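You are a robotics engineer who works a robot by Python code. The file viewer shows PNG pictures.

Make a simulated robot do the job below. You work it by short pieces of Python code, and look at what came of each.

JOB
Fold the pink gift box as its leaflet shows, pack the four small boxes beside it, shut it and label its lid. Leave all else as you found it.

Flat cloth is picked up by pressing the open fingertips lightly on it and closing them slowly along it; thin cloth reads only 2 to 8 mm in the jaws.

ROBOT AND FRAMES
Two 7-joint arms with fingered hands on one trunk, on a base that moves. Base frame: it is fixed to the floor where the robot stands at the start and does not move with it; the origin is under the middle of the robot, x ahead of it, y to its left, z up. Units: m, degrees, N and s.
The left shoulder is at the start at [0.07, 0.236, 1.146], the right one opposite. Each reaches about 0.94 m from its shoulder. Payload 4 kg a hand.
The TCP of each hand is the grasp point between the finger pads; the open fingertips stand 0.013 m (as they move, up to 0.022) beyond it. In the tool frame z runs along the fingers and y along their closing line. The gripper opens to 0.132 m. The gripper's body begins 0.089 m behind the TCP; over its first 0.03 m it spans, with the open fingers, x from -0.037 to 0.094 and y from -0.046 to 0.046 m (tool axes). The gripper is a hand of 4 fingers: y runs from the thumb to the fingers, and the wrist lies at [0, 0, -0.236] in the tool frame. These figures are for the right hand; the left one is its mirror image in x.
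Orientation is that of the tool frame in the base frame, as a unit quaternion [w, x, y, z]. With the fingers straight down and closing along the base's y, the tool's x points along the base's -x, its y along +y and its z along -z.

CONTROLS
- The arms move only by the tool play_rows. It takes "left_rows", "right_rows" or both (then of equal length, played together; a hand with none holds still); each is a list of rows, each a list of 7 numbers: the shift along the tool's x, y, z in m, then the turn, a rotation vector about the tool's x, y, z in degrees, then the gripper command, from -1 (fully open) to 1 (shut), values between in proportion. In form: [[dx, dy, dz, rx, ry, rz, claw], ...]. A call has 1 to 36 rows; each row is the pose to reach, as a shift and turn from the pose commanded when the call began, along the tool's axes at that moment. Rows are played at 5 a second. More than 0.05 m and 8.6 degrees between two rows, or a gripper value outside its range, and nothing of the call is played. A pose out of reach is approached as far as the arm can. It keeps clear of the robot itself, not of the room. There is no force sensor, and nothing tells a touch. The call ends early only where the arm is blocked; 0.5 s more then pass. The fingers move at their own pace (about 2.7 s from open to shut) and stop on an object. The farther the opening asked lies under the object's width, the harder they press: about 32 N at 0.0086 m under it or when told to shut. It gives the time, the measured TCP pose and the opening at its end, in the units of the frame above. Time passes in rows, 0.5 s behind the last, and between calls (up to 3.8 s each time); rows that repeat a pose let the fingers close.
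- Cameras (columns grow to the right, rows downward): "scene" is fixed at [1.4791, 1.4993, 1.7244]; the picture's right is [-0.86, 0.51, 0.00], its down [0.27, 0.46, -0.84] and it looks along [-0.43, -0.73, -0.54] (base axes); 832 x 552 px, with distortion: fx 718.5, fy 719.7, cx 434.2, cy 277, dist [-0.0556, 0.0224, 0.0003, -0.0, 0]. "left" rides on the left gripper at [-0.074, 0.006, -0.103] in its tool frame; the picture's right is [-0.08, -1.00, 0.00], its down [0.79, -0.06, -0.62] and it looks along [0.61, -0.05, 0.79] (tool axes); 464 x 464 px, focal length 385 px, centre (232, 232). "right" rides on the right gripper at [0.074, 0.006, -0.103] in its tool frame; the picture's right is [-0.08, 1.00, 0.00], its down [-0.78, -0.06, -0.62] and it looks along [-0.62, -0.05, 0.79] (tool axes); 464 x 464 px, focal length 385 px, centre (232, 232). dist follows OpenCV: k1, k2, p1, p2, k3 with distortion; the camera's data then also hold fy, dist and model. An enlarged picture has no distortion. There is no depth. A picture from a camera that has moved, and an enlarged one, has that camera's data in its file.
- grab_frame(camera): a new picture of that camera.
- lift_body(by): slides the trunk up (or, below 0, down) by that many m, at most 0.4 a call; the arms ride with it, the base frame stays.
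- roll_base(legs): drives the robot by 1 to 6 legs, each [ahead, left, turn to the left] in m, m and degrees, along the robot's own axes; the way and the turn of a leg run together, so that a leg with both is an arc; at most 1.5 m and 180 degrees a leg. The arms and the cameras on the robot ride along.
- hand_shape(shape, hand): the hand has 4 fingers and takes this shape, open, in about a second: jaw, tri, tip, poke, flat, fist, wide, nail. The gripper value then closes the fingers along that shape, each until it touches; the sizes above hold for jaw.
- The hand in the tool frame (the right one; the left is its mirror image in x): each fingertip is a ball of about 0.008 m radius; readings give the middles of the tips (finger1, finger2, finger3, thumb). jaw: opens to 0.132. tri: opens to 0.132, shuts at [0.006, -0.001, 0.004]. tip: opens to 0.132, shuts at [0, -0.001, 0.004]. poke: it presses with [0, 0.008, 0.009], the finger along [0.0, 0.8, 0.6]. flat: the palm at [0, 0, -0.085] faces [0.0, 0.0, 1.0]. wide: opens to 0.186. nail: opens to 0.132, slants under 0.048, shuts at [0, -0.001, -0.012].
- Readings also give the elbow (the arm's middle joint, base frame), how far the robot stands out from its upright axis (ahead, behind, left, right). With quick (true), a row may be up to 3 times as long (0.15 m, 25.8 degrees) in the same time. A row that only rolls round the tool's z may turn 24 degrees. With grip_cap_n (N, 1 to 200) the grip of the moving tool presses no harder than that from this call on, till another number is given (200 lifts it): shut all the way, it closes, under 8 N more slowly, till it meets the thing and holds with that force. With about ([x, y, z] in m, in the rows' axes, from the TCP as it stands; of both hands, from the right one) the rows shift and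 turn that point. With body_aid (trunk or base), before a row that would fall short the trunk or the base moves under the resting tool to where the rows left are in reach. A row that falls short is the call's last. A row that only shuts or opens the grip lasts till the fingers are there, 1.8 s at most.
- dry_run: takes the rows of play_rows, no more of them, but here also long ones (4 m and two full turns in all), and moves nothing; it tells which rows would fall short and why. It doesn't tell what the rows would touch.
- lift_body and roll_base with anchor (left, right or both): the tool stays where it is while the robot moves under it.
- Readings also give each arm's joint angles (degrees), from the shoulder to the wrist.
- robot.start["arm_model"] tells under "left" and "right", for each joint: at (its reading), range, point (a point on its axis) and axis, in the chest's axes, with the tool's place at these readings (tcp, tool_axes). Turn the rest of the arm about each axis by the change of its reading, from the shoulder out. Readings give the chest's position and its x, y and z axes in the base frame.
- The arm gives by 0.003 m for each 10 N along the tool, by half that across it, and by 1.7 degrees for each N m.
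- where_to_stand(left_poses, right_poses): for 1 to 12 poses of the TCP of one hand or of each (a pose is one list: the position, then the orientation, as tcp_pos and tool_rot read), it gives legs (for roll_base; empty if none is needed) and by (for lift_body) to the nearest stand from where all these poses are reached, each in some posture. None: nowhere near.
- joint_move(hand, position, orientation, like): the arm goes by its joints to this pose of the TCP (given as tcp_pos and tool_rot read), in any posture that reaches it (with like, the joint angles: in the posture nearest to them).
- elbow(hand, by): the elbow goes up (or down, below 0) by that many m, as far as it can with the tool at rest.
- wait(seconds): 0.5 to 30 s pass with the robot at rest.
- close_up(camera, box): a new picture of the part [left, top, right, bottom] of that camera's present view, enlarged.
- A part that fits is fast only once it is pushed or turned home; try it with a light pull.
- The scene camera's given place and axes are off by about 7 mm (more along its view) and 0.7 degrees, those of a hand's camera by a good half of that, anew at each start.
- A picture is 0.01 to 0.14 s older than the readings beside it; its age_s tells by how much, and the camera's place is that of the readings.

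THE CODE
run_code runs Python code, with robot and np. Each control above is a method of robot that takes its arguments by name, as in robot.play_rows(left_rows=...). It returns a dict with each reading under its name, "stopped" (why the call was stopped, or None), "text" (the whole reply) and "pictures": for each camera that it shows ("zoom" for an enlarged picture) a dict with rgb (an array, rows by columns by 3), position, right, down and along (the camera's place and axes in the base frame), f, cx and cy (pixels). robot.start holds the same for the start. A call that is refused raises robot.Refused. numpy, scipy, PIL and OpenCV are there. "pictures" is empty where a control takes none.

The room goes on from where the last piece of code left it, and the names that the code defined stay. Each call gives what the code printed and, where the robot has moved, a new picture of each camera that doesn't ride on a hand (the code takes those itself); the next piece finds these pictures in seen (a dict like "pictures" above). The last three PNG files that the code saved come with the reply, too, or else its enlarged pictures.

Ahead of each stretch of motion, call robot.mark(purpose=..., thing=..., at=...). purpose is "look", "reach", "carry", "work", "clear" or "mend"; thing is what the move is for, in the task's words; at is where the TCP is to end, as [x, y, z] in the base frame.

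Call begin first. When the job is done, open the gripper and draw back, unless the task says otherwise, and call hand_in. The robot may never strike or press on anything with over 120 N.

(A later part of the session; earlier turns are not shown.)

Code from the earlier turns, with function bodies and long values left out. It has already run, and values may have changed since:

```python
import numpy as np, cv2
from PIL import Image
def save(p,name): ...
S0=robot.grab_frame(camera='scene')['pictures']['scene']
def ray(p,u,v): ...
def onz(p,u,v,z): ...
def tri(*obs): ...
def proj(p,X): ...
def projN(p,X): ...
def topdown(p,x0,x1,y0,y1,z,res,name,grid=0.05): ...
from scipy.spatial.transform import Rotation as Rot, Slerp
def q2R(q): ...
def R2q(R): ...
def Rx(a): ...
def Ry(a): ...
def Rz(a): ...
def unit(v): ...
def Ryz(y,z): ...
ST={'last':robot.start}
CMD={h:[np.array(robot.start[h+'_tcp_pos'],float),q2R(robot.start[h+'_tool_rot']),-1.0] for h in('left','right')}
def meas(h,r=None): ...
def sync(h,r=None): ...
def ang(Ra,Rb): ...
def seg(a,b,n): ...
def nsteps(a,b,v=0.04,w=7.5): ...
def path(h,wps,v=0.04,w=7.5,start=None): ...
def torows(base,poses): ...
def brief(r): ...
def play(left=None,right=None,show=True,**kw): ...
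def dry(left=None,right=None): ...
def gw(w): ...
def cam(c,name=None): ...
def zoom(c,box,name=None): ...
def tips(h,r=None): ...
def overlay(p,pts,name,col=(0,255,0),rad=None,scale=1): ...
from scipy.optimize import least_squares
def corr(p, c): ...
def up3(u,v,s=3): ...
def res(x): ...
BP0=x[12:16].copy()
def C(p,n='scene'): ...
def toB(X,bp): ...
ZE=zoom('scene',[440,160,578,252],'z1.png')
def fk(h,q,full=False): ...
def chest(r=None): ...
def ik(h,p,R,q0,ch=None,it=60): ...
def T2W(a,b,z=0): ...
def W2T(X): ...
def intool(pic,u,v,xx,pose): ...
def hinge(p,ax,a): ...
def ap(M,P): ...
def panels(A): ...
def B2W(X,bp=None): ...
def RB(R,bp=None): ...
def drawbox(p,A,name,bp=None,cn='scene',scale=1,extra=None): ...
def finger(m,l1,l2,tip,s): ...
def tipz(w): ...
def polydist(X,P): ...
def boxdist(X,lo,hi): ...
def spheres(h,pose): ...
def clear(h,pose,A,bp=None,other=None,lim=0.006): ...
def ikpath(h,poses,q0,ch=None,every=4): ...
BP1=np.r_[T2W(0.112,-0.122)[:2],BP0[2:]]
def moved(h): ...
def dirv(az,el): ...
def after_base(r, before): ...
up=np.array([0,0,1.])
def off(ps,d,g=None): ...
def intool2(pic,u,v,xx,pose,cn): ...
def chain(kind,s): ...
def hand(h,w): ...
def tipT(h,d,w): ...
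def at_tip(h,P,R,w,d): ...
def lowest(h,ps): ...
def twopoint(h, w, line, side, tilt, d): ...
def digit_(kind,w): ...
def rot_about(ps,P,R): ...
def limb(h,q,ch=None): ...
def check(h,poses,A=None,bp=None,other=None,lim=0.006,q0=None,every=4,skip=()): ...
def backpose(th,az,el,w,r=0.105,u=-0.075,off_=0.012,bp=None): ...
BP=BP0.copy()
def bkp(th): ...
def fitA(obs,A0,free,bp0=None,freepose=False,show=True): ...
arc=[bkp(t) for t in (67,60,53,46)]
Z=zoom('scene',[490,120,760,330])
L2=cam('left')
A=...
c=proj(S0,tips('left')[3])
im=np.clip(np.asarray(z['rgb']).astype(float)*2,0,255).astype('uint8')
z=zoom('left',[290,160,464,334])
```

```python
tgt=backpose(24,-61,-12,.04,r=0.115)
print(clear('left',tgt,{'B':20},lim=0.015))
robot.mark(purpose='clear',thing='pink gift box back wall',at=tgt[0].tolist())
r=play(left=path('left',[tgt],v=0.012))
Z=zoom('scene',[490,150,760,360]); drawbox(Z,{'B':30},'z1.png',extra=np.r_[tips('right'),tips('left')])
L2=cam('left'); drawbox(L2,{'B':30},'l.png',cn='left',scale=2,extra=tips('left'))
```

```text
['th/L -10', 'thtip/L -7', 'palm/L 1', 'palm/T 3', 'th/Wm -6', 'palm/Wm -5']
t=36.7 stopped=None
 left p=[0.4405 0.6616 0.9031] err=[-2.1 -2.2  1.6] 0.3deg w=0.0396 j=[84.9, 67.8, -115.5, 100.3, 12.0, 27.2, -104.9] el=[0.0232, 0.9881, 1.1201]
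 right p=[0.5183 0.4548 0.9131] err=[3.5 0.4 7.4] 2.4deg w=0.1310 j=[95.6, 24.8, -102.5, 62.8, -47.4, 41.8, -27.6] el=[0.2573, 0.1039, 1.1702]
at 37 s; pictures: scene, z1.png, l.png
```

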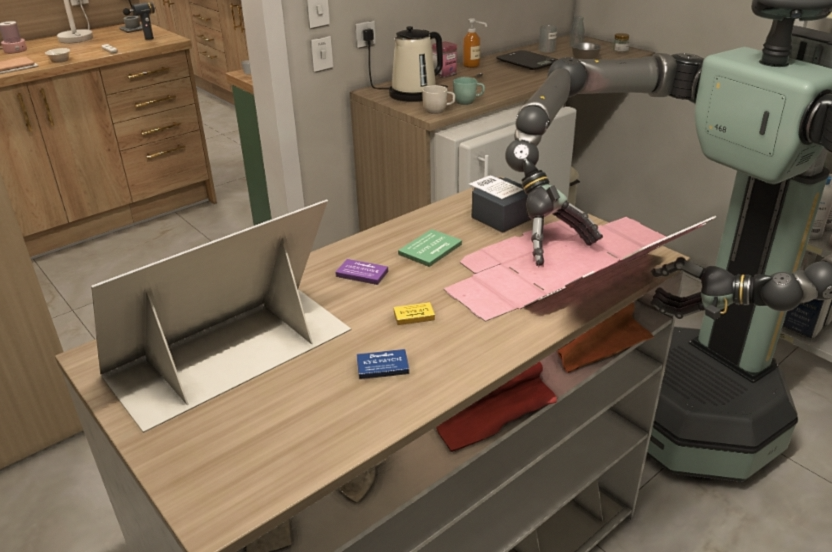

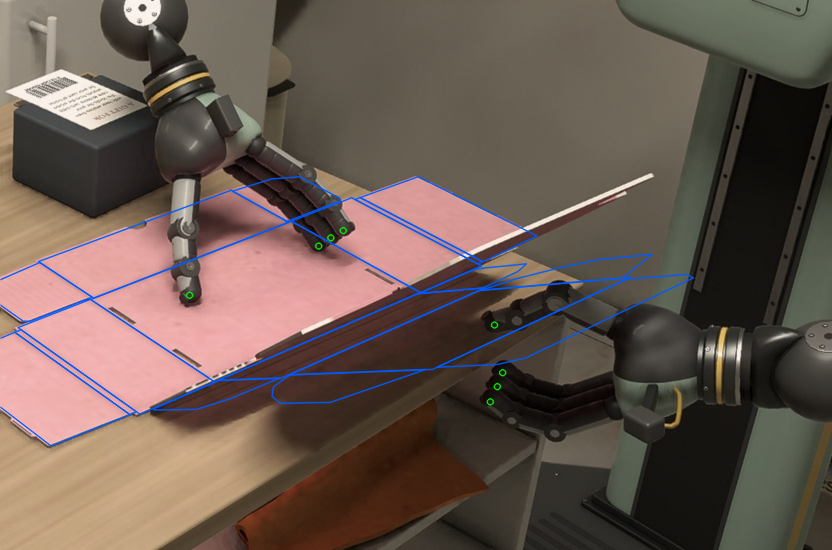

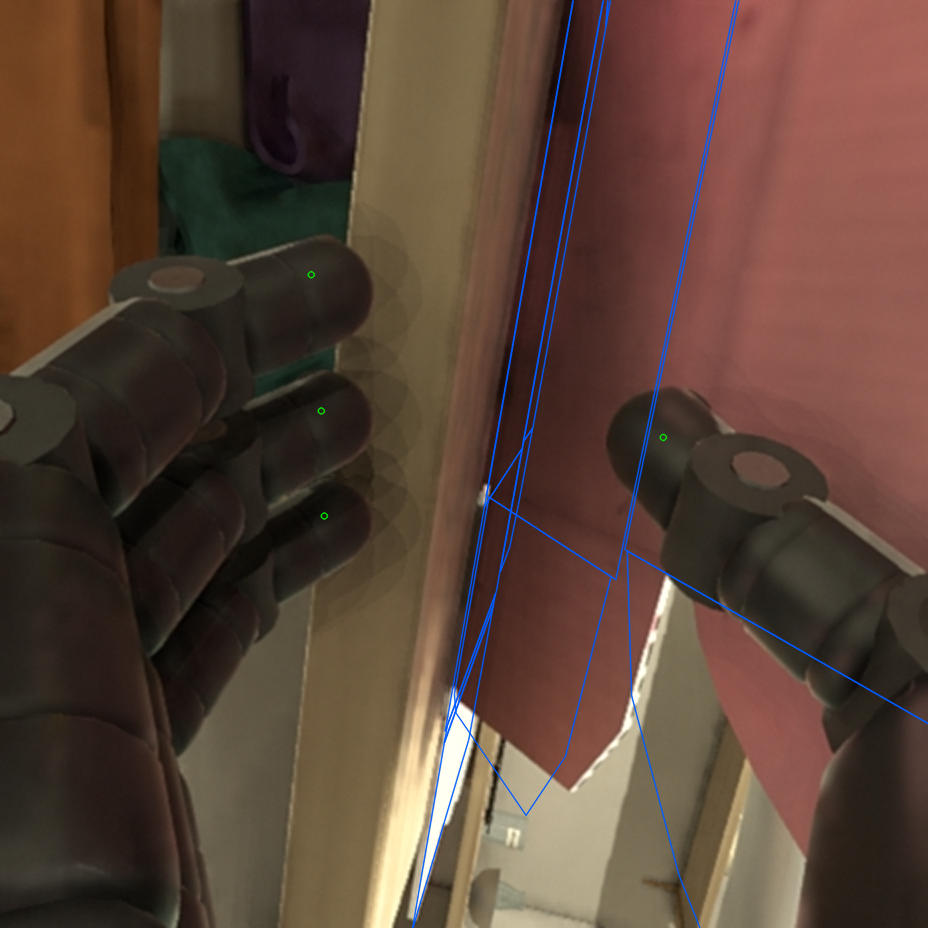

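```python
A0={'B':45}
def Rhand(az,el,ysign,bp=None): return RB(Ryz(ysign*dirv(az,el+90),dirv(az,el)),bp)
Rp=Rhand(58,-6,+1)
pin=(B2W((-0.251,-0.035,-0.0015))-Rp@np.array([0,-0.001,0.005]),Rp,gw(.06))
prep=off(pin,-0.075*Rp[:,2])
Rm=Slerp([0,1],Rot.from_matrix([CMD['right'][1],Rp]))
w1=(B2W((-0.06,-0.03,0.07)),Rm(0.15).as_matrix(),gw(.115)); w2=(B2W((-0.285,-0.10,0.075)),Rm(0.8).as_matrix(),gw(.06))
pr=path('right',[w1,w2,prep,(*pin,0.025)],w=8.2)
print(len(pr),ang(CMD['right'][1],Rp))
q=check('right',pr,A0,lim=0.012)
pend=off(pin,BP1[:3]-BP0[:3])
pd=path('right',[pend],start=pin); check('right',pd,A0,bp=[BP0+(BP1-BP0)*(i+1)/len(pd) for i in range(len(pd))],q0=q,lim=0.005)
d=dry(right=pr+pd)
print(clear('left',tuple(CMD['left']),A0,BP1,lim=0.02))
```

```text
17 103.7488742130125
r 0 [ 94  29 -97  67 -50  42 -20]  []
r 4 [ 76  53 -76 100 -41  31  13]  []
r 8 [ 54  76 -69 127 -15  21  40]  []
r 12 [ 37  85 -79 138  13  11  48]  []
r 16 [ 36  68 -80 132  14  -1  49]  []
r 0 [ 33  69 -82 137  17  -3  44]  []
r 2 [  70   58 -141  140   49   -4   36] IKERR 0.013 []
r 3 [  63   56 -141  140   53   -2   29] IKERR 0.024 []
right hand would fall short: row 21 (row 21: joint 4 at its end (1 is at the shoulder); short by 0.031 m and 0.0 degrees; the last pose is in reach with the trunk moved by 0.05 m; with body_aid the robot looks for a place from which the rows are in reach)
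right fingertips at the last pose, as now bent (base frame): [[0.144, 0.463, 0.967], [0.165, 0.452, 0.967], [0.185, 0.442, 0.967], [0.157, 0.438, 0.818]]
['f3tip/table 18']
at 37 s; pictures: scene
```

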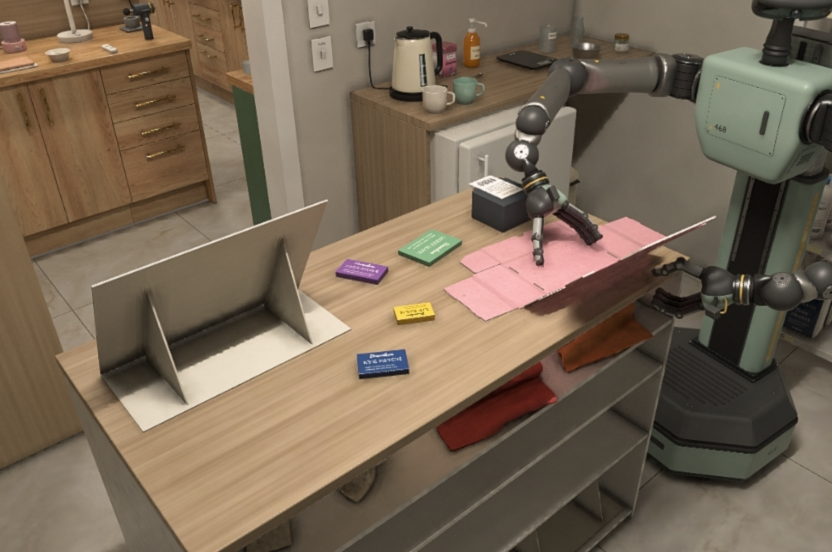

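```python
robot.mark(purpose='reach',thing='pink gift box side flap',at=pin[0].tolist())
r=robot.lift_body(by=0.08,anchor='left'); ST['last']=r; print(r['stopped'],r['chest position']); print(brief(r))
CMD['right'][0]=CMD['right'][0]+0.08*up; print(meas('right')[0]-CMD['right'][0])
if np.linalg.norm(meas('right')[0]-CMD['right'][0])>0.004: sync('right')
Rm=Slerp([0,1],Rot.from_matrix([CMD['right'][1],Rp]))
w2=(B2W((-0.28,-0.10,0.075)),Rm(0.8).as_matrix(),gw(.06))
pr=path('right',[w2,prep,(*pin,0.025)],w=8.2)
q=check('right',pr,A0,lim=0.012); d=dry(right=pr+pd)
```

```text
None [-0.1594, 0.4303, 1.2232]
t=38.5 stopped=None
 left p=[0.4403 0.6613 0.9005] err=[-2.3 -2.5 -1. ] 0.3deg w=0.0396 j=[75.7, 61.7, -117.7, 91.6, 21.6, 29.0, -106.4] el=[0.0488, 0.9756, 1.1628]
 right p=[0.5148 0.4543 0.9845] err=[-0.  -0.1 78.8] 0.1deg w=0.1308 j=[95.9, 24.1, -104.3, 62.0, -47.1, 44.0, -26.1] el=[0.2584, 0.1079, 1.2473]
[-0.     -0.0001 -0.0012]
r 0 [ 92  30 -99  70 -47  40 -20]  []
r 4 [ 72  53 -81  99 -35  30   8]  []
r 8 [ 50  73 -76 122 -11  22  31]  []
r 12 [ 31  77 -84 128  17  15  41]  []
r 16 [ 31  63 -84 122  19   6  43]  []
every row is in reach
right fingertips at the last pose, as now bent (base frame): [[0.143, 0.463, 0.966], [0.164, 0.453, 0.966], [0.184, 0.442, 0.966], [0.156, 0.438, 0.817]]
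at 39 s; pictures: scene
```

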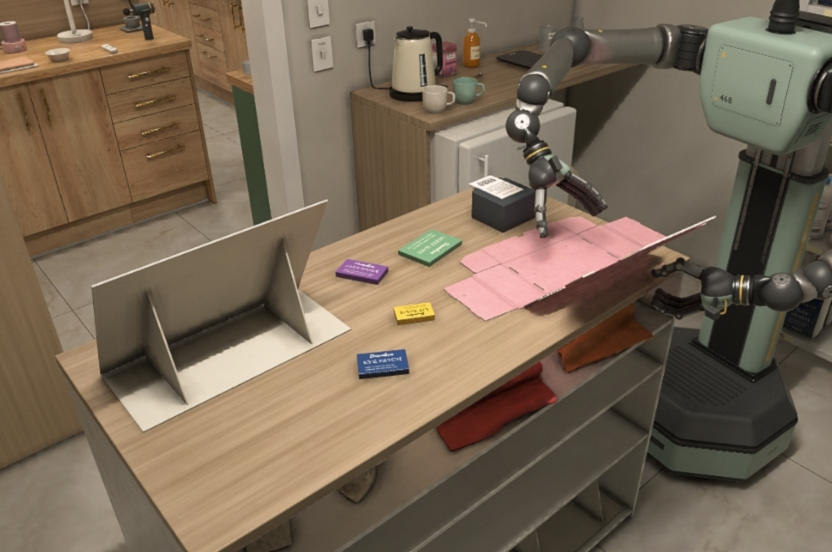

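```python
def grip_ramp(poses,g0,g1,n): return [(p,R,g0+(g1-g0)*min(1,(i+1)/n)) for i,(p,R,g) in enumerate(poses)]
pr=grip_ramp(pr,-1,gw(.06),7)
r=play(right=pr); print([toB(t,BP) for t in tips('right')],[W2T(t) for t in tips('right')])
R2=cam('right'); drawbox(R2,A0,'r.png',cn='right',scale=2,extra=tips('right'))
Z=zoom('scene',[580,170,760,290]); drawbox(Z,A0,'z1.png',extra=tips('right'))
```

```text
t=42.3 stopped=None
 left p=[0.4411 0.66   0.9015] err=[-1.5 -3.8  0. ] 0.4deg w=0.0396 j=[75.3, 61.3, -117.7, 91.1, 21.9, 29.1, -106.4] el=[0.0499, 0.9704, 1.1629]
 right p=[0.2881 0.4151 0.8901] err=[ 1.7 -1.3 -3.6] 0.3deg w=0.0605 j=[30.7, 62.6, -84.5, 121.1, 19.5, 6.8, 43.2] el=[0.0396, -0.0889, 1.065]
[array([-0.2661, -0.0206,  0.0334]), array([-0.2464, -0.0321,  0.0333]), array([-0.228 , -0.0456,  0.0341]), array([-0.2519, -0.0407, -0.0435])] [array([-0.0325, -0.1626,  0.0363]), array([-0.0141, -0.176 ,  0.0363]), array([ 0.0029, -0.1913,  0.037 ]), array([-0.0205, -0.184 , -0.0406])]
at 42 s; pictures: scene, r.png, z1.png
```

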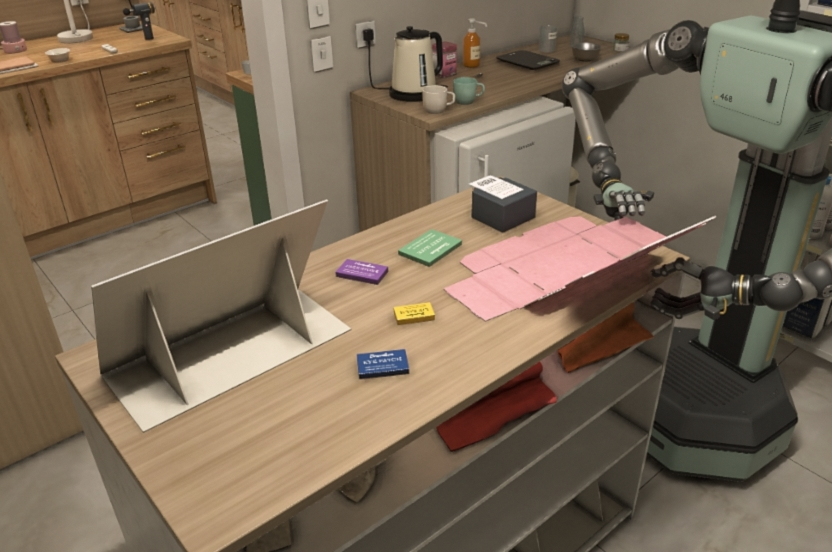

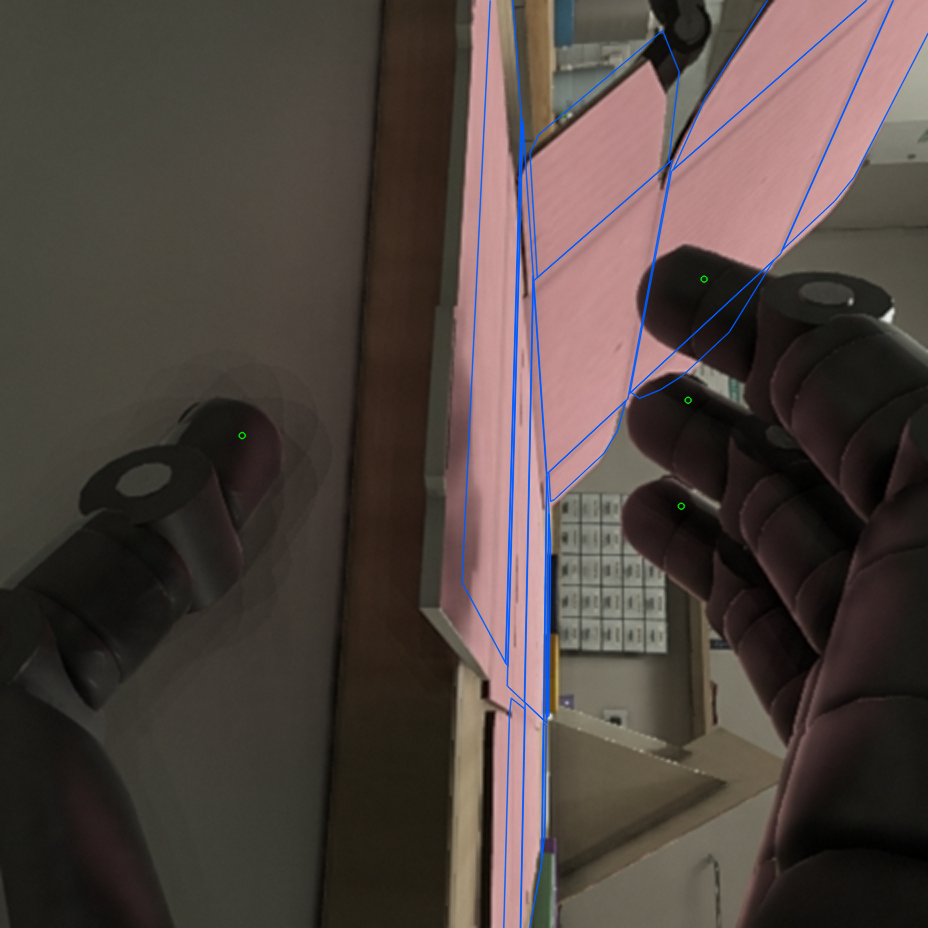

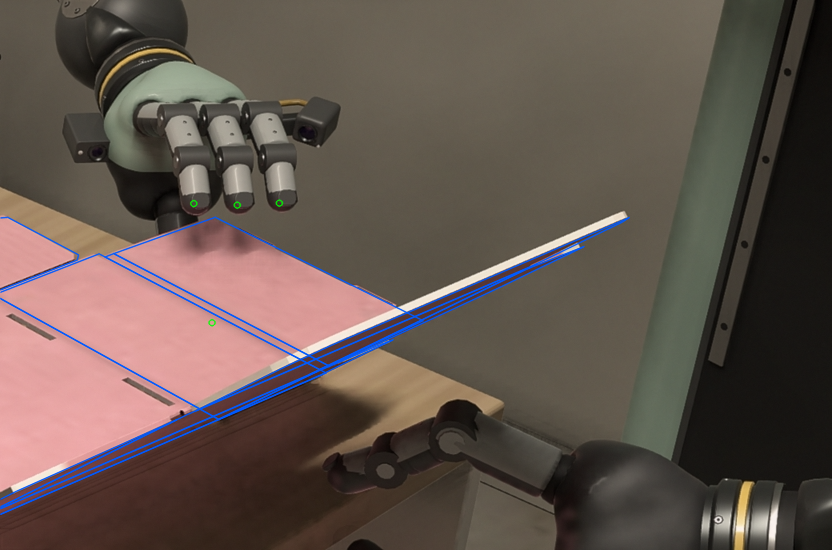

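```python
_hand0=hand
def hand(h,w):
    c,r,n=_hand0(h,w); sx=1 if h=='right' else -1
    return np.r_[c,[[-sx*.046,.008,-.115],[-sx*.046,.008,-.135]]],np.r_[r,.012,.012],np.r_[n,['blk','blk']]
def hold(h,g=None,n=1): c=CMD[h]; return [(c[0],c[1],c[2] if g is None else g)]*n
robot.mark(purpose='reach',thing='pink gift box side flap',at=pin[0].tolist())
r=play(right=hold('right',1,1)); print(r['right_fingertips'])
if r['right_grip_width']>0.008: r=play(right=hold('right',1,1)); print(r['right_fingertips'])
pend=off(pin,BP1[:3]-BP0[:3],1)
robot.mark(purpose='carry',thing='pink gift box',at=pend[0].tolist())
r=play(right=path('right',[pend],v=0.022)); print(r['right_fingertips'])
Z=zoom('scene',[490,170,810,390]); drawbox(Z,A0,'z1.png',bp=BP1,extra=np.r_[tips('right'),tips('left')])
```

```text
t=45.4 stopped=None
 left p=[0.4408 0.6599 0.9016] err=[-1.8 -3.9  0.1] 0.4deg w=0.0396 j=[75.3, 61.2, -117.7, 91.1, 21.9, 29.1, -106.3] el=[0.0499, 0.9704, 1.1629]
 right p=[0.287  0.4138 0.8914] err=[ 0.6 -2.6 -2.3] 0.3deg w=0.0000 j=[30.7, 62.6, -84.5, 121.2, 19.6, 6.9, 43.2] el=[0.0396, -0.0889, 1.065]
[[0.0237, 0.0069, 0.0045], [-0.0005, 0.0076, 0.0046], [-0.0231, 0.0084, 0.0056], [-0.0004, -0.0069, 0.0034]]
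t=47.2 stopped=None
 left p=[0.4411 0.6599 0.9017] err=[-1.5 -3.9  0.2] 0.4deg w=0.0396 j=[75.3, 61.2, -117.7, 91.0, 21.9, 29.1, -106.3] el=[0.0499, 0.9704, 1.1629]
 right p=[0.1581 0.4423 0.8906] err=[ 0.3  0.8 -3.1] 0.2deg w=0.0000 j=[17.9, 62.4, -92.9, 133.4, 30.2, 2.7, 23.0] el=[-0.0023, -0.0883, 1.0447]
[[0.0237, 0.0069, 0.0045], [0.0002, 0.0067, 0.0045], [-0.0229, 0.0071, 0.005], [-0.0004, -0.0069, 0.0034]]
at 47 s; pictures: scene, z1.png
```

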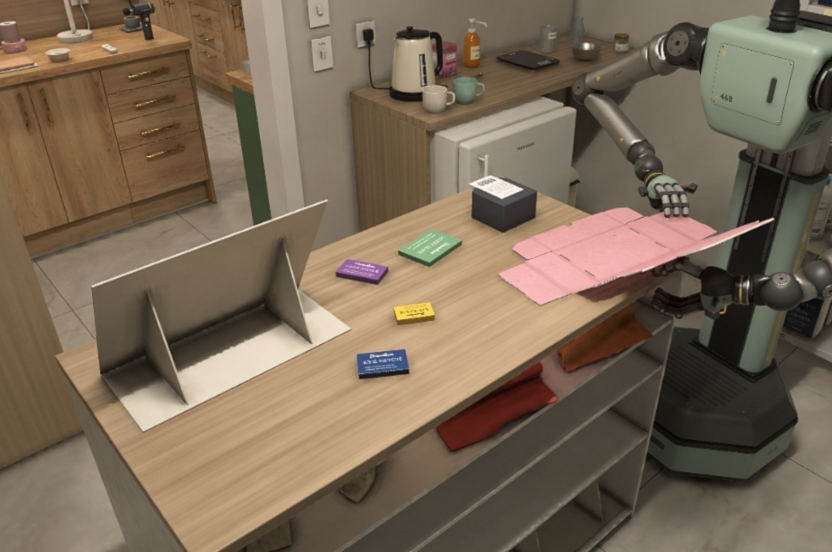

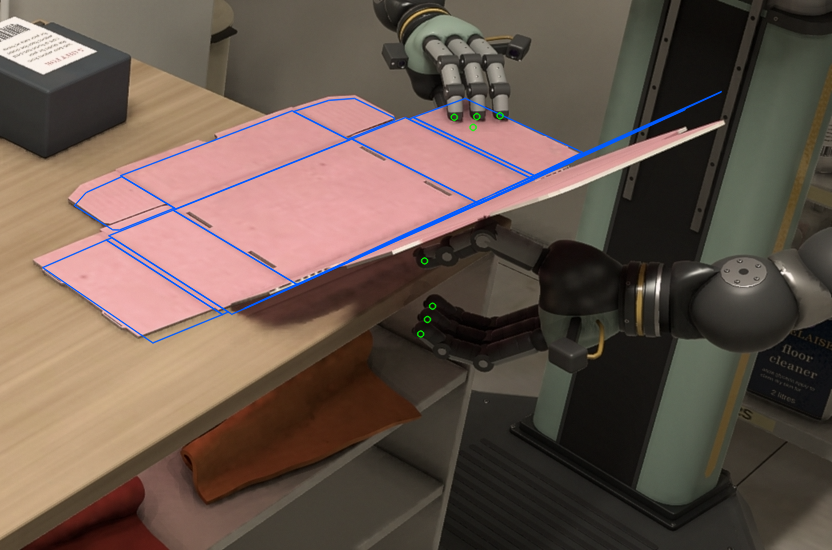

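```python
print({k:len(v) for k,v in panels({}).items()})
ZA2=zoom('scene',[495,225,633,317],'z1.png'); ZB2=zoom('scene',[600,180,785,303],'z2.png')
L2=cam('left'); drawbox(L2,{'B':39},'l.png',bp=BP1,cn='left',scale=2,extra=tips('left'))
```

```text
{'floor': 4, 'F': 4, 'Fm': 6, 'Fp': 6, 'B': 4, 'Bm': 6, 'Bp': 6, 'L': 4, 'T': 6, 'Wm': 6, 'Wp': 6, 'Om': 4, 'Sm': 4, 'Im': 4, 'Op': 4, 'Sp': 4, 'Ip': 4}
at 47 s; pictures: z1.png, z2.png, l.png
```

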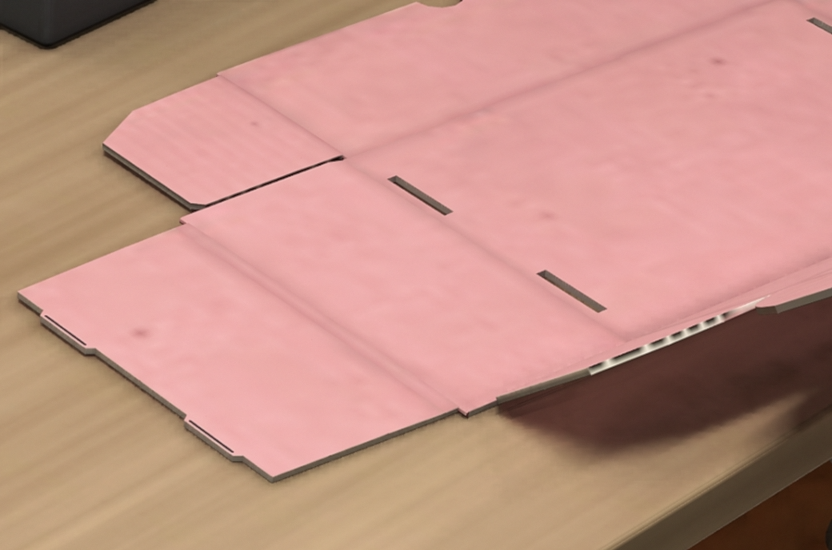

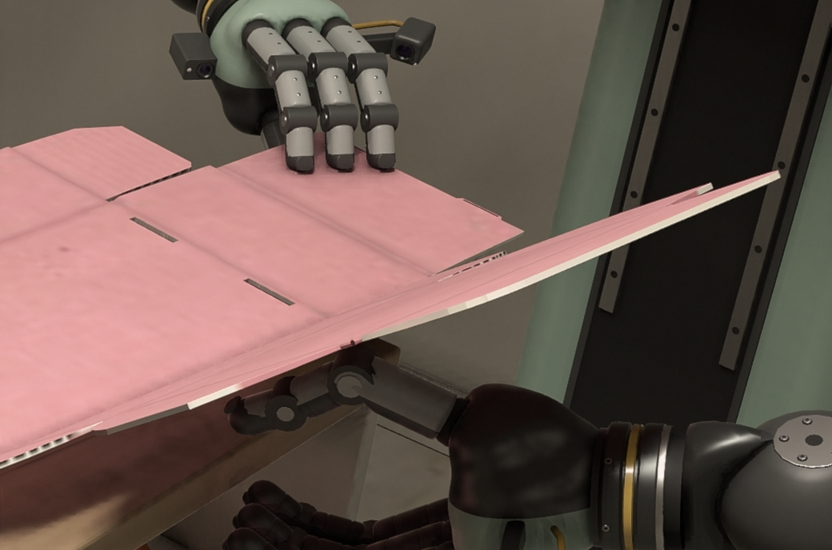

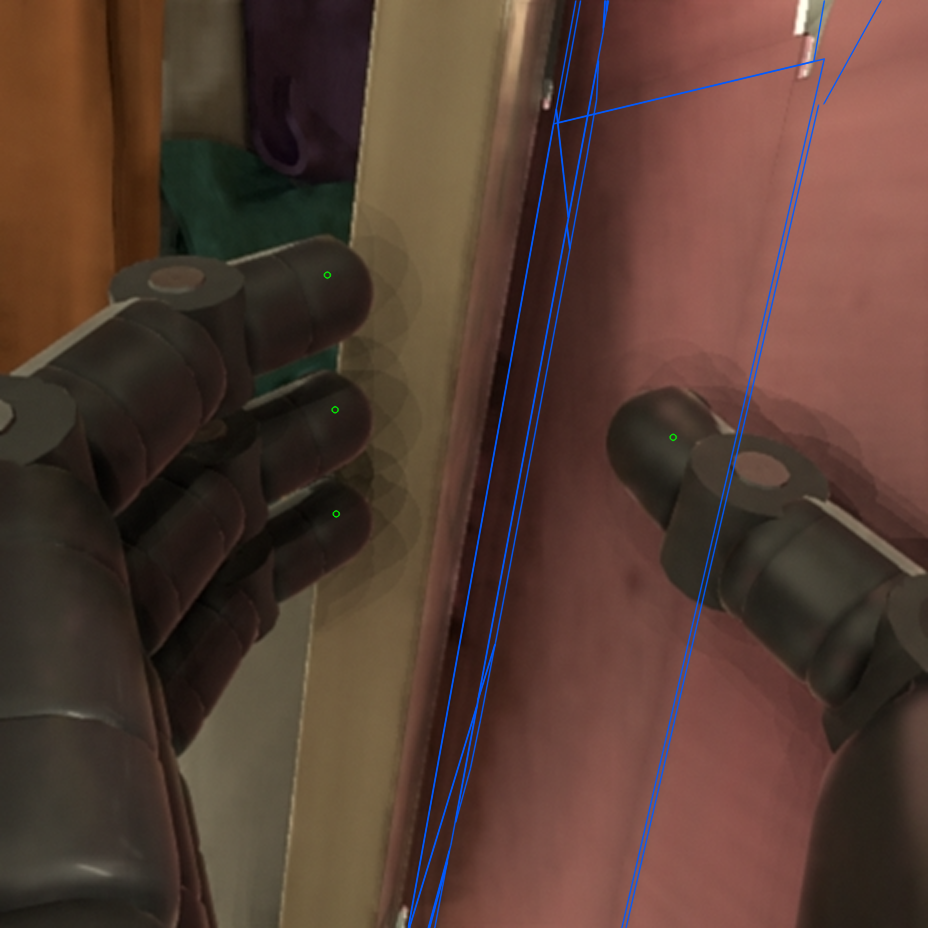

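```python
A,BP=fitA([('scene',ZA2,'Ip',1,18,291),('scene',ZA2,'Ip',2,273,478),('scene',ZA2,'Op',1,180,218),('scene',ZA2,'Op',2,467,412),('scene',ZB2,'Im',2,523,232),('scene',ZB2,'Om',1,211,166),('scene',ZB2,'T',4,778,172),('scene',ZA2,'Bp',3,590,369),('scene',ZA2,'Fp',3,103,145)],{'B':39},['B','L','F'],bp0=BP1,freepose=True)
print(W2T(BP[:3]),[toB(t,BP) for t in tips('left')],clear('left',(*meas('left'),CMD['left'][2]),A,lim=0.02))
kth=[38,50,70,90,110,130,150,175]; kaz=[-61,-64,-68,-72,-76,-80,-80,-80]; kel=[-12,-18,-28,-38,-48,-56,-64,-70]; kw=[.04]*8; kr=[.095,.085,.07,.062,.06,.06,.06,.06]
def bkp(th): return backpose(th,*[np.interp(th,kth,k) for k in(kaz,kel,kw,kr)],u=0.03)
ths=[38,46,55,65,75,85,95,105,115,125,135,145,154,162,168]; arc=[bkp(t) for t in ths]
check('left',arc,[{'B':t} for t in ths],other=tuple(CMD['right']),lim=0.008,skip=('thtip/B',),every=3)
print(W2T(B2W(panels({'B':168})['T'][3])))
```

```text
{'B': 40.6, 'L': -0.4, 'F': 0.9} [0.4102 0.4937 0.8937 2.6256] res mm [-0.1  1.  -0.3 -0.4  0.5  0.7 -0.  -0.2  0.9 -0.9 -0.1 -0.7 -0.7  0.3  0.1 -0.   0.1  0. ]
[ 0.1134 -0.1277  0.0029] [array([ 0.0583,  0.1772, -0.0205]), array([ 0.0379,  0.166 , -0.0197]), array([ 0.0178,  0.1538, -0.0203]), array([0.043 , 0.156 , 0.0356])] ['thtip/B 17', 'th/L 15', 'thtip/L 16', 'f3tip/table 15']
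l 0 [  77   63 -118   93   21   31 -107]  ['th/L 2', 'thtip/L 4']
l 1 [  82   63 -120   95   14   30 -108]  ['th/L 4', 'thtip/L 4']
l 2 [  87   62 -121   97    7   28 -108]  ['th/L 6', 'thtip/L 4', 'f3tip/table 7']
l 3 [  92   61 -122   98    0   27 -108]  ['th/L 8', 'thtip/L 5', 'f2tip/table 8', 'f3tip/table 5']
l 4 [  96   58 -123   99   -7   26 -108]  ['thtip/L 7', 'f2tip/table 8', 'f3tip/table 7']
l 6 [ 102   52 -124   98  -18   25 -107]  []
l 9 [ 108   40 -126   94  -29   26 -105]  []
l 11 [ 110   32 -127   92  -35   25 -103]  ['f3tip/B 7']
l 12 [ 110   29 -128   91  -37   24 -102]  ['f1tip/floor 5', 'f2tip/floor 4', 'f3tip/floor 4', 'f1tip/B 5', 'f2tip/B 4', 'f3tip/B 2', 'f1tip/table 7', 'f2tip/table 7', 'f3tip/table 7']
l 13 [ 110   27 -128   91  -38   24 -101]  ['f1tip/floor -1', 'f2tip/floor -2', 'f3tip/floor -2', 'f1tip/B -1', 'f2tip/B -2', 'f3tip/B -4', 'f1tip/table 1', 'f2tip/table 1', 'f3tip/table 1']
l 14 [ 110   26 -128   90  -38   24 -100]  ['f1tip/floor -6', 'f2tip/floor -6', 'f3/floor 6', 'f3tip/floor -6', 'f1tip/B -6', 'f2tip/B -7', 'f3/B 6', 'f3tip/B -8', 'f1/table 7', 'f1tip/table -3', 'f2/table 7', 'f2tip/table -3', 'f3/table 7', 'f3tip/table -3']
[ 0.1756 -0.348   0.0641]
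at 47 s; pictures: none, as the robot has not moved
```

```python
kaz=[-61,-66,-72,-77,-82,-85,-87,-87]; kel=[-12,-20,-33,-46,-58,-70,-80,-88]; kw=[.04,.032,.022,.02,.02,.02,.02,.02]; kr=[.095,.088,.075,.067,.066,.066,.066,.066]
ths=[38,46,55,65,75,85,95,105,115,125,135,145,154,162,168]; arc=[bkp(t) for t in ths]
check('left',arc,[{'B':t} for t in ths],other=tuple(CMD['right']),lim=0.006,skip=('thtip/B','thtip/L'),every=99)
robot.mark(purpose='work',thing='pink gift box back wall',at=arc[-1][0].tolist())
r=play(left=arc+[arc[-1]]*10)
Z=zoom('scene',[470,130,790,350]); drawbox(Z,{'B':168},'z1.png',extra=np.r_[tips('right'),tips('left')])
```

```text
l 0 [  77   63 -118   93   21   31 -107]  ['th/L 2']
l 1 [  84   63 -120   95   11   31 -108]  ['th/L 3']
l 2 [  91   62 -122   96    2   31 -108]  ['th/L 3']
l 3 [  97   59 -123   97   -7   30 -109]  ['th/L 4']
l 4 [ 102   55 -124   97  -15   29 -108]  ['th/L 5']
l 14 [ 114    7 -133   80  -49   31 -103]  []
t=52.7 stopped=None
 left p=[0.4354 0.5277 0.9256] err=[-2.2 -2.4  3.9] 0.4deg w=0.0214 j=[112.6, 9.4, -127.4, 79.8, -56.0, 28.5, -105.7] el=[0.213, 0.7231, 1.3427]
 right p=[0.1558 0.44   0.8929] err=[-2.  -1.5 -0.8] 0.7deg w=0.0000 j=[17.6, 62.3, -93.0, 133.6, 30.7, 2.5, 22.6] el=[-0.0016, -0.0914, 1.0462]
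at 53 s; pictures: scene, z1.png
```

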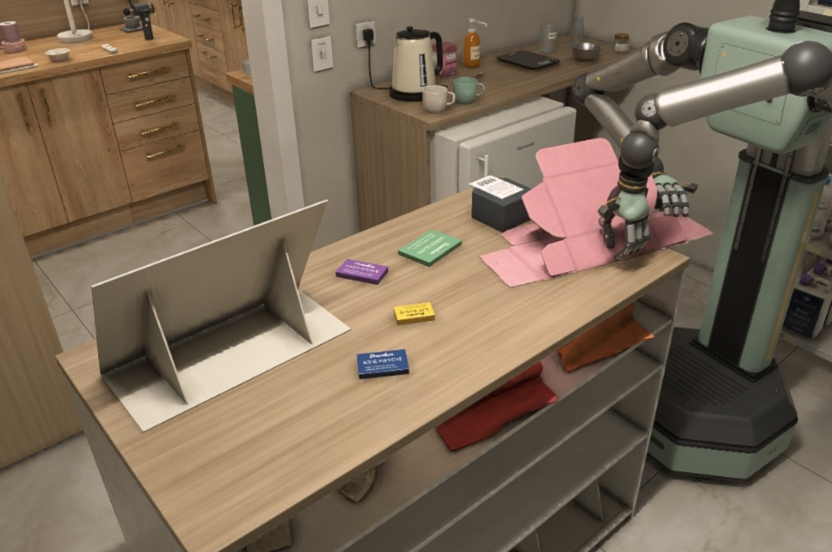

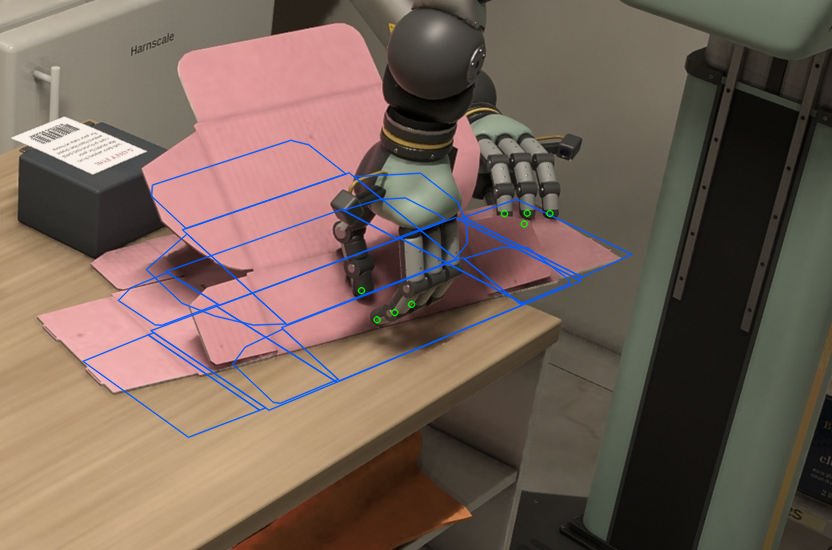

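```python
ZA2=zoom('scene',[472,200,610,292],'z1.png')
A,BPn=fitA([('scene',Z,'Ip',1,38,316),('scene',Z,'Ip',2,116,390),('scene',Z,'Fp',3,91,262),('scene',Z,'Im',2,623,255),('scene',Z,'Wp',4,143,167),('scene',Z,'Wp',3,159,218),('scene',Z,'T',3,188,52),('scene',Z,'T',4,343,23),('scene',Z,'Bp',3,190,309),('scene',Z,'Bp',2,214,363)],{'B':140},['B','L'],bp0=BP,freepose=True)
print(W2T(BPn[:3]),[toB(t,BPn) for t in tips('left')],[toB(t,BPn) for t in tips('right')])
drawbox(Z,A,'z2.png',bp=BPn)
for k in('Fp','F','T','Ip'): print(k,np.array([W2T(p) for p in B2W(panels(A)[k],BPn)]))
```

```text
{'B': 140.7, 'L': -1.5} [ 0.4095  0.4476  0.8937 -5.8012] res mm [ 1.  -1.8  0.8  0.1  0.4 -0.3 -3.7 -0.5  0.9  1.1  5.2  2.2 -1.8  2.2  3.  -0.2 -2.1 -0.7 -3.6  0.1]
[ 0.1047 -0.1729  0.0029] [array([0.0368, 0.1042, 0.0263]), array([0.0145, 0.1   , 0.0258]), array([-0.008 ,  0.0948,  0.0257]), array([0.0219, 0.0609, 0.0297])] [array([-0.27  , -0.0184,  0.0052]), array([-0.2498, -0.0284,  0.0054]), array([-0.2283, -0.0368,  0.0057]), array([-0.2517, -0.0313, -0.0085])]
Fp [[ 0.1937 -0.2807  0.0029]
 [ 0.2582 -0.2989  0.0029]
 [ 0.2617 -0.3039  0.0029]
 [ 0.2473 -0.3549  0.0029]
 [ 0.2204 -0.36    0.0029]
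 [ 0.174  -0.3504  0.0029]]
F [[-0.0271 -0.2161  0.0029]
 [ 0.1943 -0.2788  0.0029]
 [ 0.1734 -0.3524  0.0029]
 [-0.0479 -0.2897  0.0029]]
T [[-0.0203 -0.2365  0.1494]
 [ 0.1779 -0.2926  0.1494]
 [ 0.1658 -0.3316  0.1846]
 [ 0.1513 -0.3386  0.1938]
 [-0.0219 -0.2896  0.1938]
 [-0.0305 -0.2761  0.1846]]
Ip [[ 0.2801 -0.2987  0.0029]
 [ 0.3536 -0.3167  0.0029]
 [ 0.392  -0.1808  0.0029]
 [ 0.32   -0.1576  0.0029]]
at 53 s; pictures: z1.png, z2.png
```

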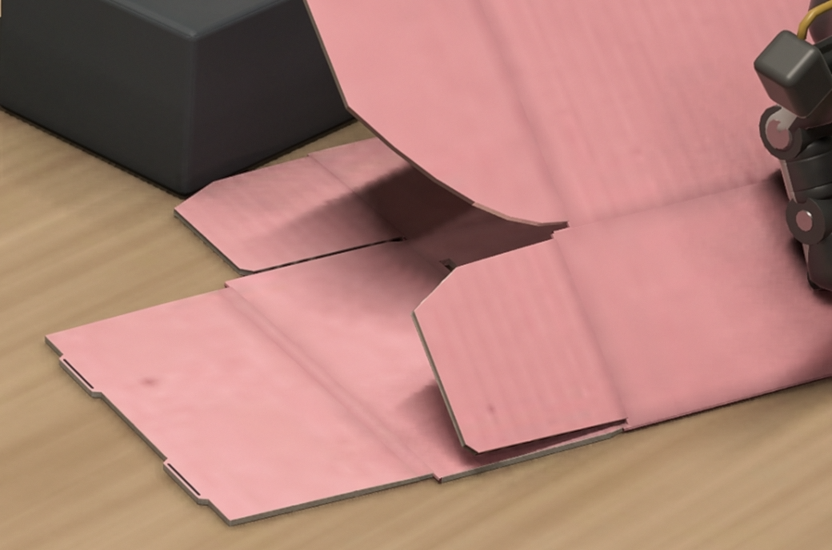

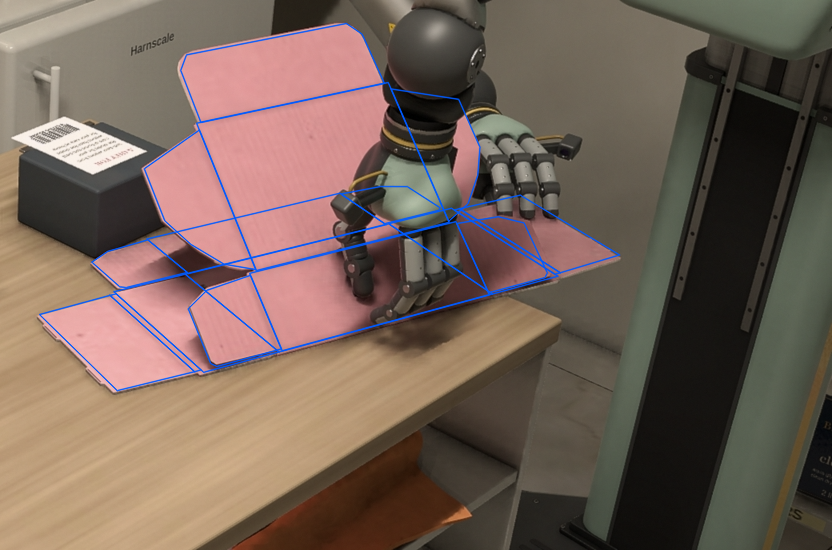

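```python
BP=BPn
tgt=off(CMD['left'],Rz(BP[3])@np.array([0,-0.0035,-0.008]))
robot.mark(purpose='work',thing='pink gift box back wall',at=tgt[0].tolist())
pp=path('left',[tgt],v=0.003)
r=play(left=pp+[pp[-1]]*10); print([toB(t,BP) for t in tips('left')])
Z=zoom('scene',[460,130,780,350]); drawbox(Z,{'B':156},'z1.png',extra=np.r_[tips('right'),tips('left')])
```

```text
t=55.7 stopped=None
 left p=[0.4358 0.5255 0.923 ] err=[-1.4 -1.1  9.3] 0.4deg w=0.0206 j=[112.1, 9.2, -127.3, 79.4, -55.7, 28.2, -105.6] el=[0.2155, 0.7227, 1.3357]
 right p=[0.1558 0.44   0.8931] err=[-2.  -1.5 -0.6] 0.7deg w=0.0000 j=[17.6, 62.3, -92.9, 133.5, 30.7, 2.5, 22.7] el=[-0.0016, -0.0914, 1.0462]
[array([0.0374, 0.1021, 0.0236]), array([0.0151, 0.0978, 0.0231]), array([-0.0074,  0.0926,  0.0231]), array([0.0221, 0.0629, 0.028 ])]
at 56 s; pictures: scene, z1.png
```

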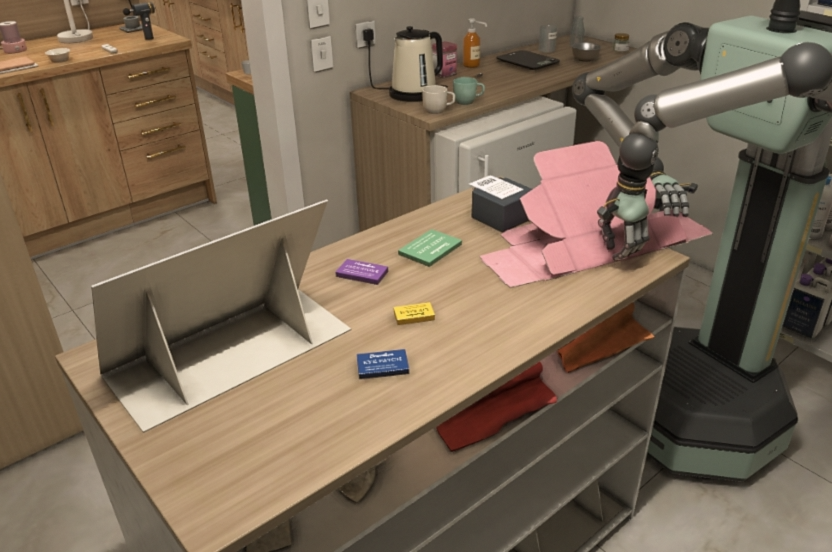

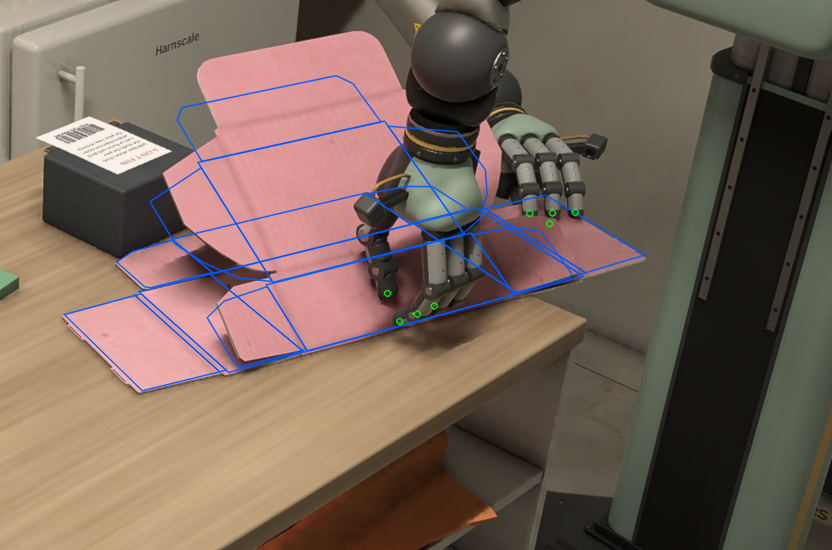

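```python
keys=[(128,-80,-84,.042),(112,-78,-76,.052),(98,-76,-68,.06),(86,-74,-60,.066),(76,-72,-52,.072),(67,-70,-44,.08),(59,-68,-36,.09),(52,-66,-28,.1),(46,-65,-20,.112),(40,-64,-13,.125)]
arc=[backpose(th,az,el,.02,r=r_,u=0.02) for th,az,el,r_ in keys]
check('left',arc,[{'B':k[0]} for k in keys],other=tuple(CMD['right']),lim=0.006,skip=('thtip/B','thtip/L'),every=99)
print([round(ang(a[1],b[1]),1) for a,b in zip([CMD['left']]+arc,arc)])
```

```text
l 0 [ 113   11 -127   81  -55   30 -107]  []
l 1 [ 113   19 -124   85  -51   29 -107]  ['th/B 4', 'th/L 5']
l 2 [ 111   27 -122   88  -46   28 -107]  ['th/B 3', 'th/L 2']
l 3 [ 109   35 -120   91  -41   27 -108]  ['th/B 6', 'th/L 0']
l 4 [ 105   41 -119   93  -35   28 -109]  ['th/L -0']
l 5 [ 101   47 -117   94  -28   29 -111]  ['th/L -1']
l 6 [  96   52 -115   94  -21   31 -111]  ['th/L -1']
l 7 [  90   56 -113   93  -12   33 -112]  ['th/L -1']
l 8 [  83   58 -110   90   -3   38 -111]  ['th/L -1']
l 9 [  77   59 -107   86    6   43 -110]  ['th/L -0']
[np.float64(2.3), np.float64(8.2), np.float64(8.2), np.float64(8.2), np.float64(8.2), np.float64(8.2), np.float64(8.2), np.float64(8.2), np.float64(8.1), np.float64(7.1)]
at 56 s; pictures: none, as the robot has not moved
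```

```python
robot.mark(purpose='clear',thing='pink gift box back wall',at=arc[-1][0].tolist())
r=play(left=arc)
Z=zoom('scene',[460,130,780,350]); drawbox(Z,{'B':55},'z1.png',extra=np.r_[tips('right'),tips('left')]); print(robot.grab_frame(camera='scene')['text'])
```

```text
t=58.9 stopped=None
 left p=[0.4389 0.6295 0.9482] err=[-6.  -3.9  1.4] 0.2deg w=0.0200 j=[76.4, 59.8, -106.3, 88.8, 4.7, 41.5, -110.8] el=[0.062, 0.9648, 1.1701]
 right p=[0.1574 0.4415 0.8906] err=[-0.4 -0.  -3.1] 0.2deg w=0.0000 j=[17.9, 62.4, -92.9, 133.5, 30.2, 2.7, 23.0] el=[-0.0024, -0.0913, 1.0466]
taken
at 59 s; pictures: scene, z1.png
```

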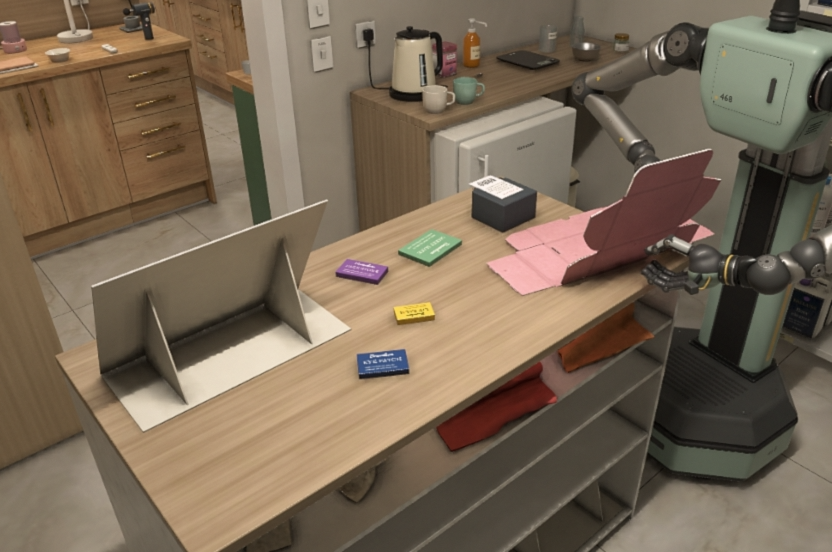

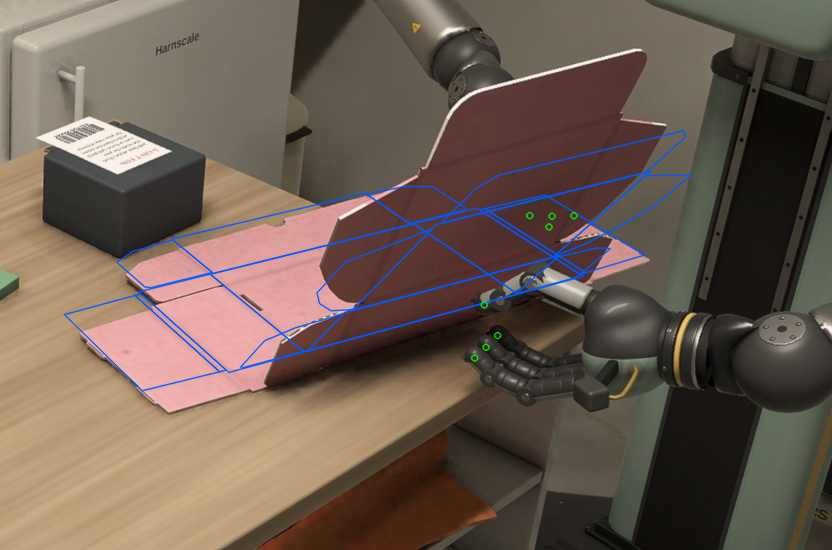

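```python
A,BP=fitA([('scene',Z,'Ip',1,80,335),('scene',Z,'Ip',2,166,411),('scene',Z,'Fp',3,126,276),('scene',Z,'Im',2,649,260),('scene',Z,'Wp',4,339,218),('scene',Z,'Wp',3,321,265),('scene',Z,'T',4,640,49),('scene',Z,'Wm',4,665,124),('scene',Z,'Bp',3,280,340),('scene',Z,'Bp',2,264,382)],{'B':75},['B','L'],bp0=BP,freepose=True)
print(W2T(BP[:3]),[toB(t,BP) for t in tips('left')]); print(clear('left',(*meas('left'),CMD['left'][2]),A,lim=0.03))
Z2=zoom('scene',[460,130,780,350]); drawbox(Z2,A,'z1.png')
ZE2=zoom('scene',[440,160,578,252]); print(np.abs(cv2.GaussianBlur(np.asarray(ZE2['rgb']).astype(float),(5,5),0)-cv2.GaussianBlur(np.asarray(ZE['rgb']).astype(float),(5,5),0))[80:400,160:600].mean())
```

```text
{'B': 71.8, 'L': 1.7} [ 0.4126  0.4688  0.8937 -2.5694] res mm [-0.9 -0.7  1.5  0.  -0.6  2.3  1.6 -3.4 -0.8 -0.8 -1.4  0.2 -0.1  0.5  0.4  1.1  0.8  0.3 -0.4 -0.1]
[ 0.1114 -0.1526  0.0029] [array([0.0405, 0.1706, 0.036 ]), array([0.0197, 0.1615, 0.0355]), array([-0.0015,  0.1524,  0.036 ]), array([0.0222, 0.1536, 0.0736])]
['f1/table 28', 'f1tip/table 29', 'f2/table 25', 'f2tip/table 28', 'f3/table 23', 'f3tip/table 27']
2.0136818718187737
at 59 s; pictures: z1.png
```

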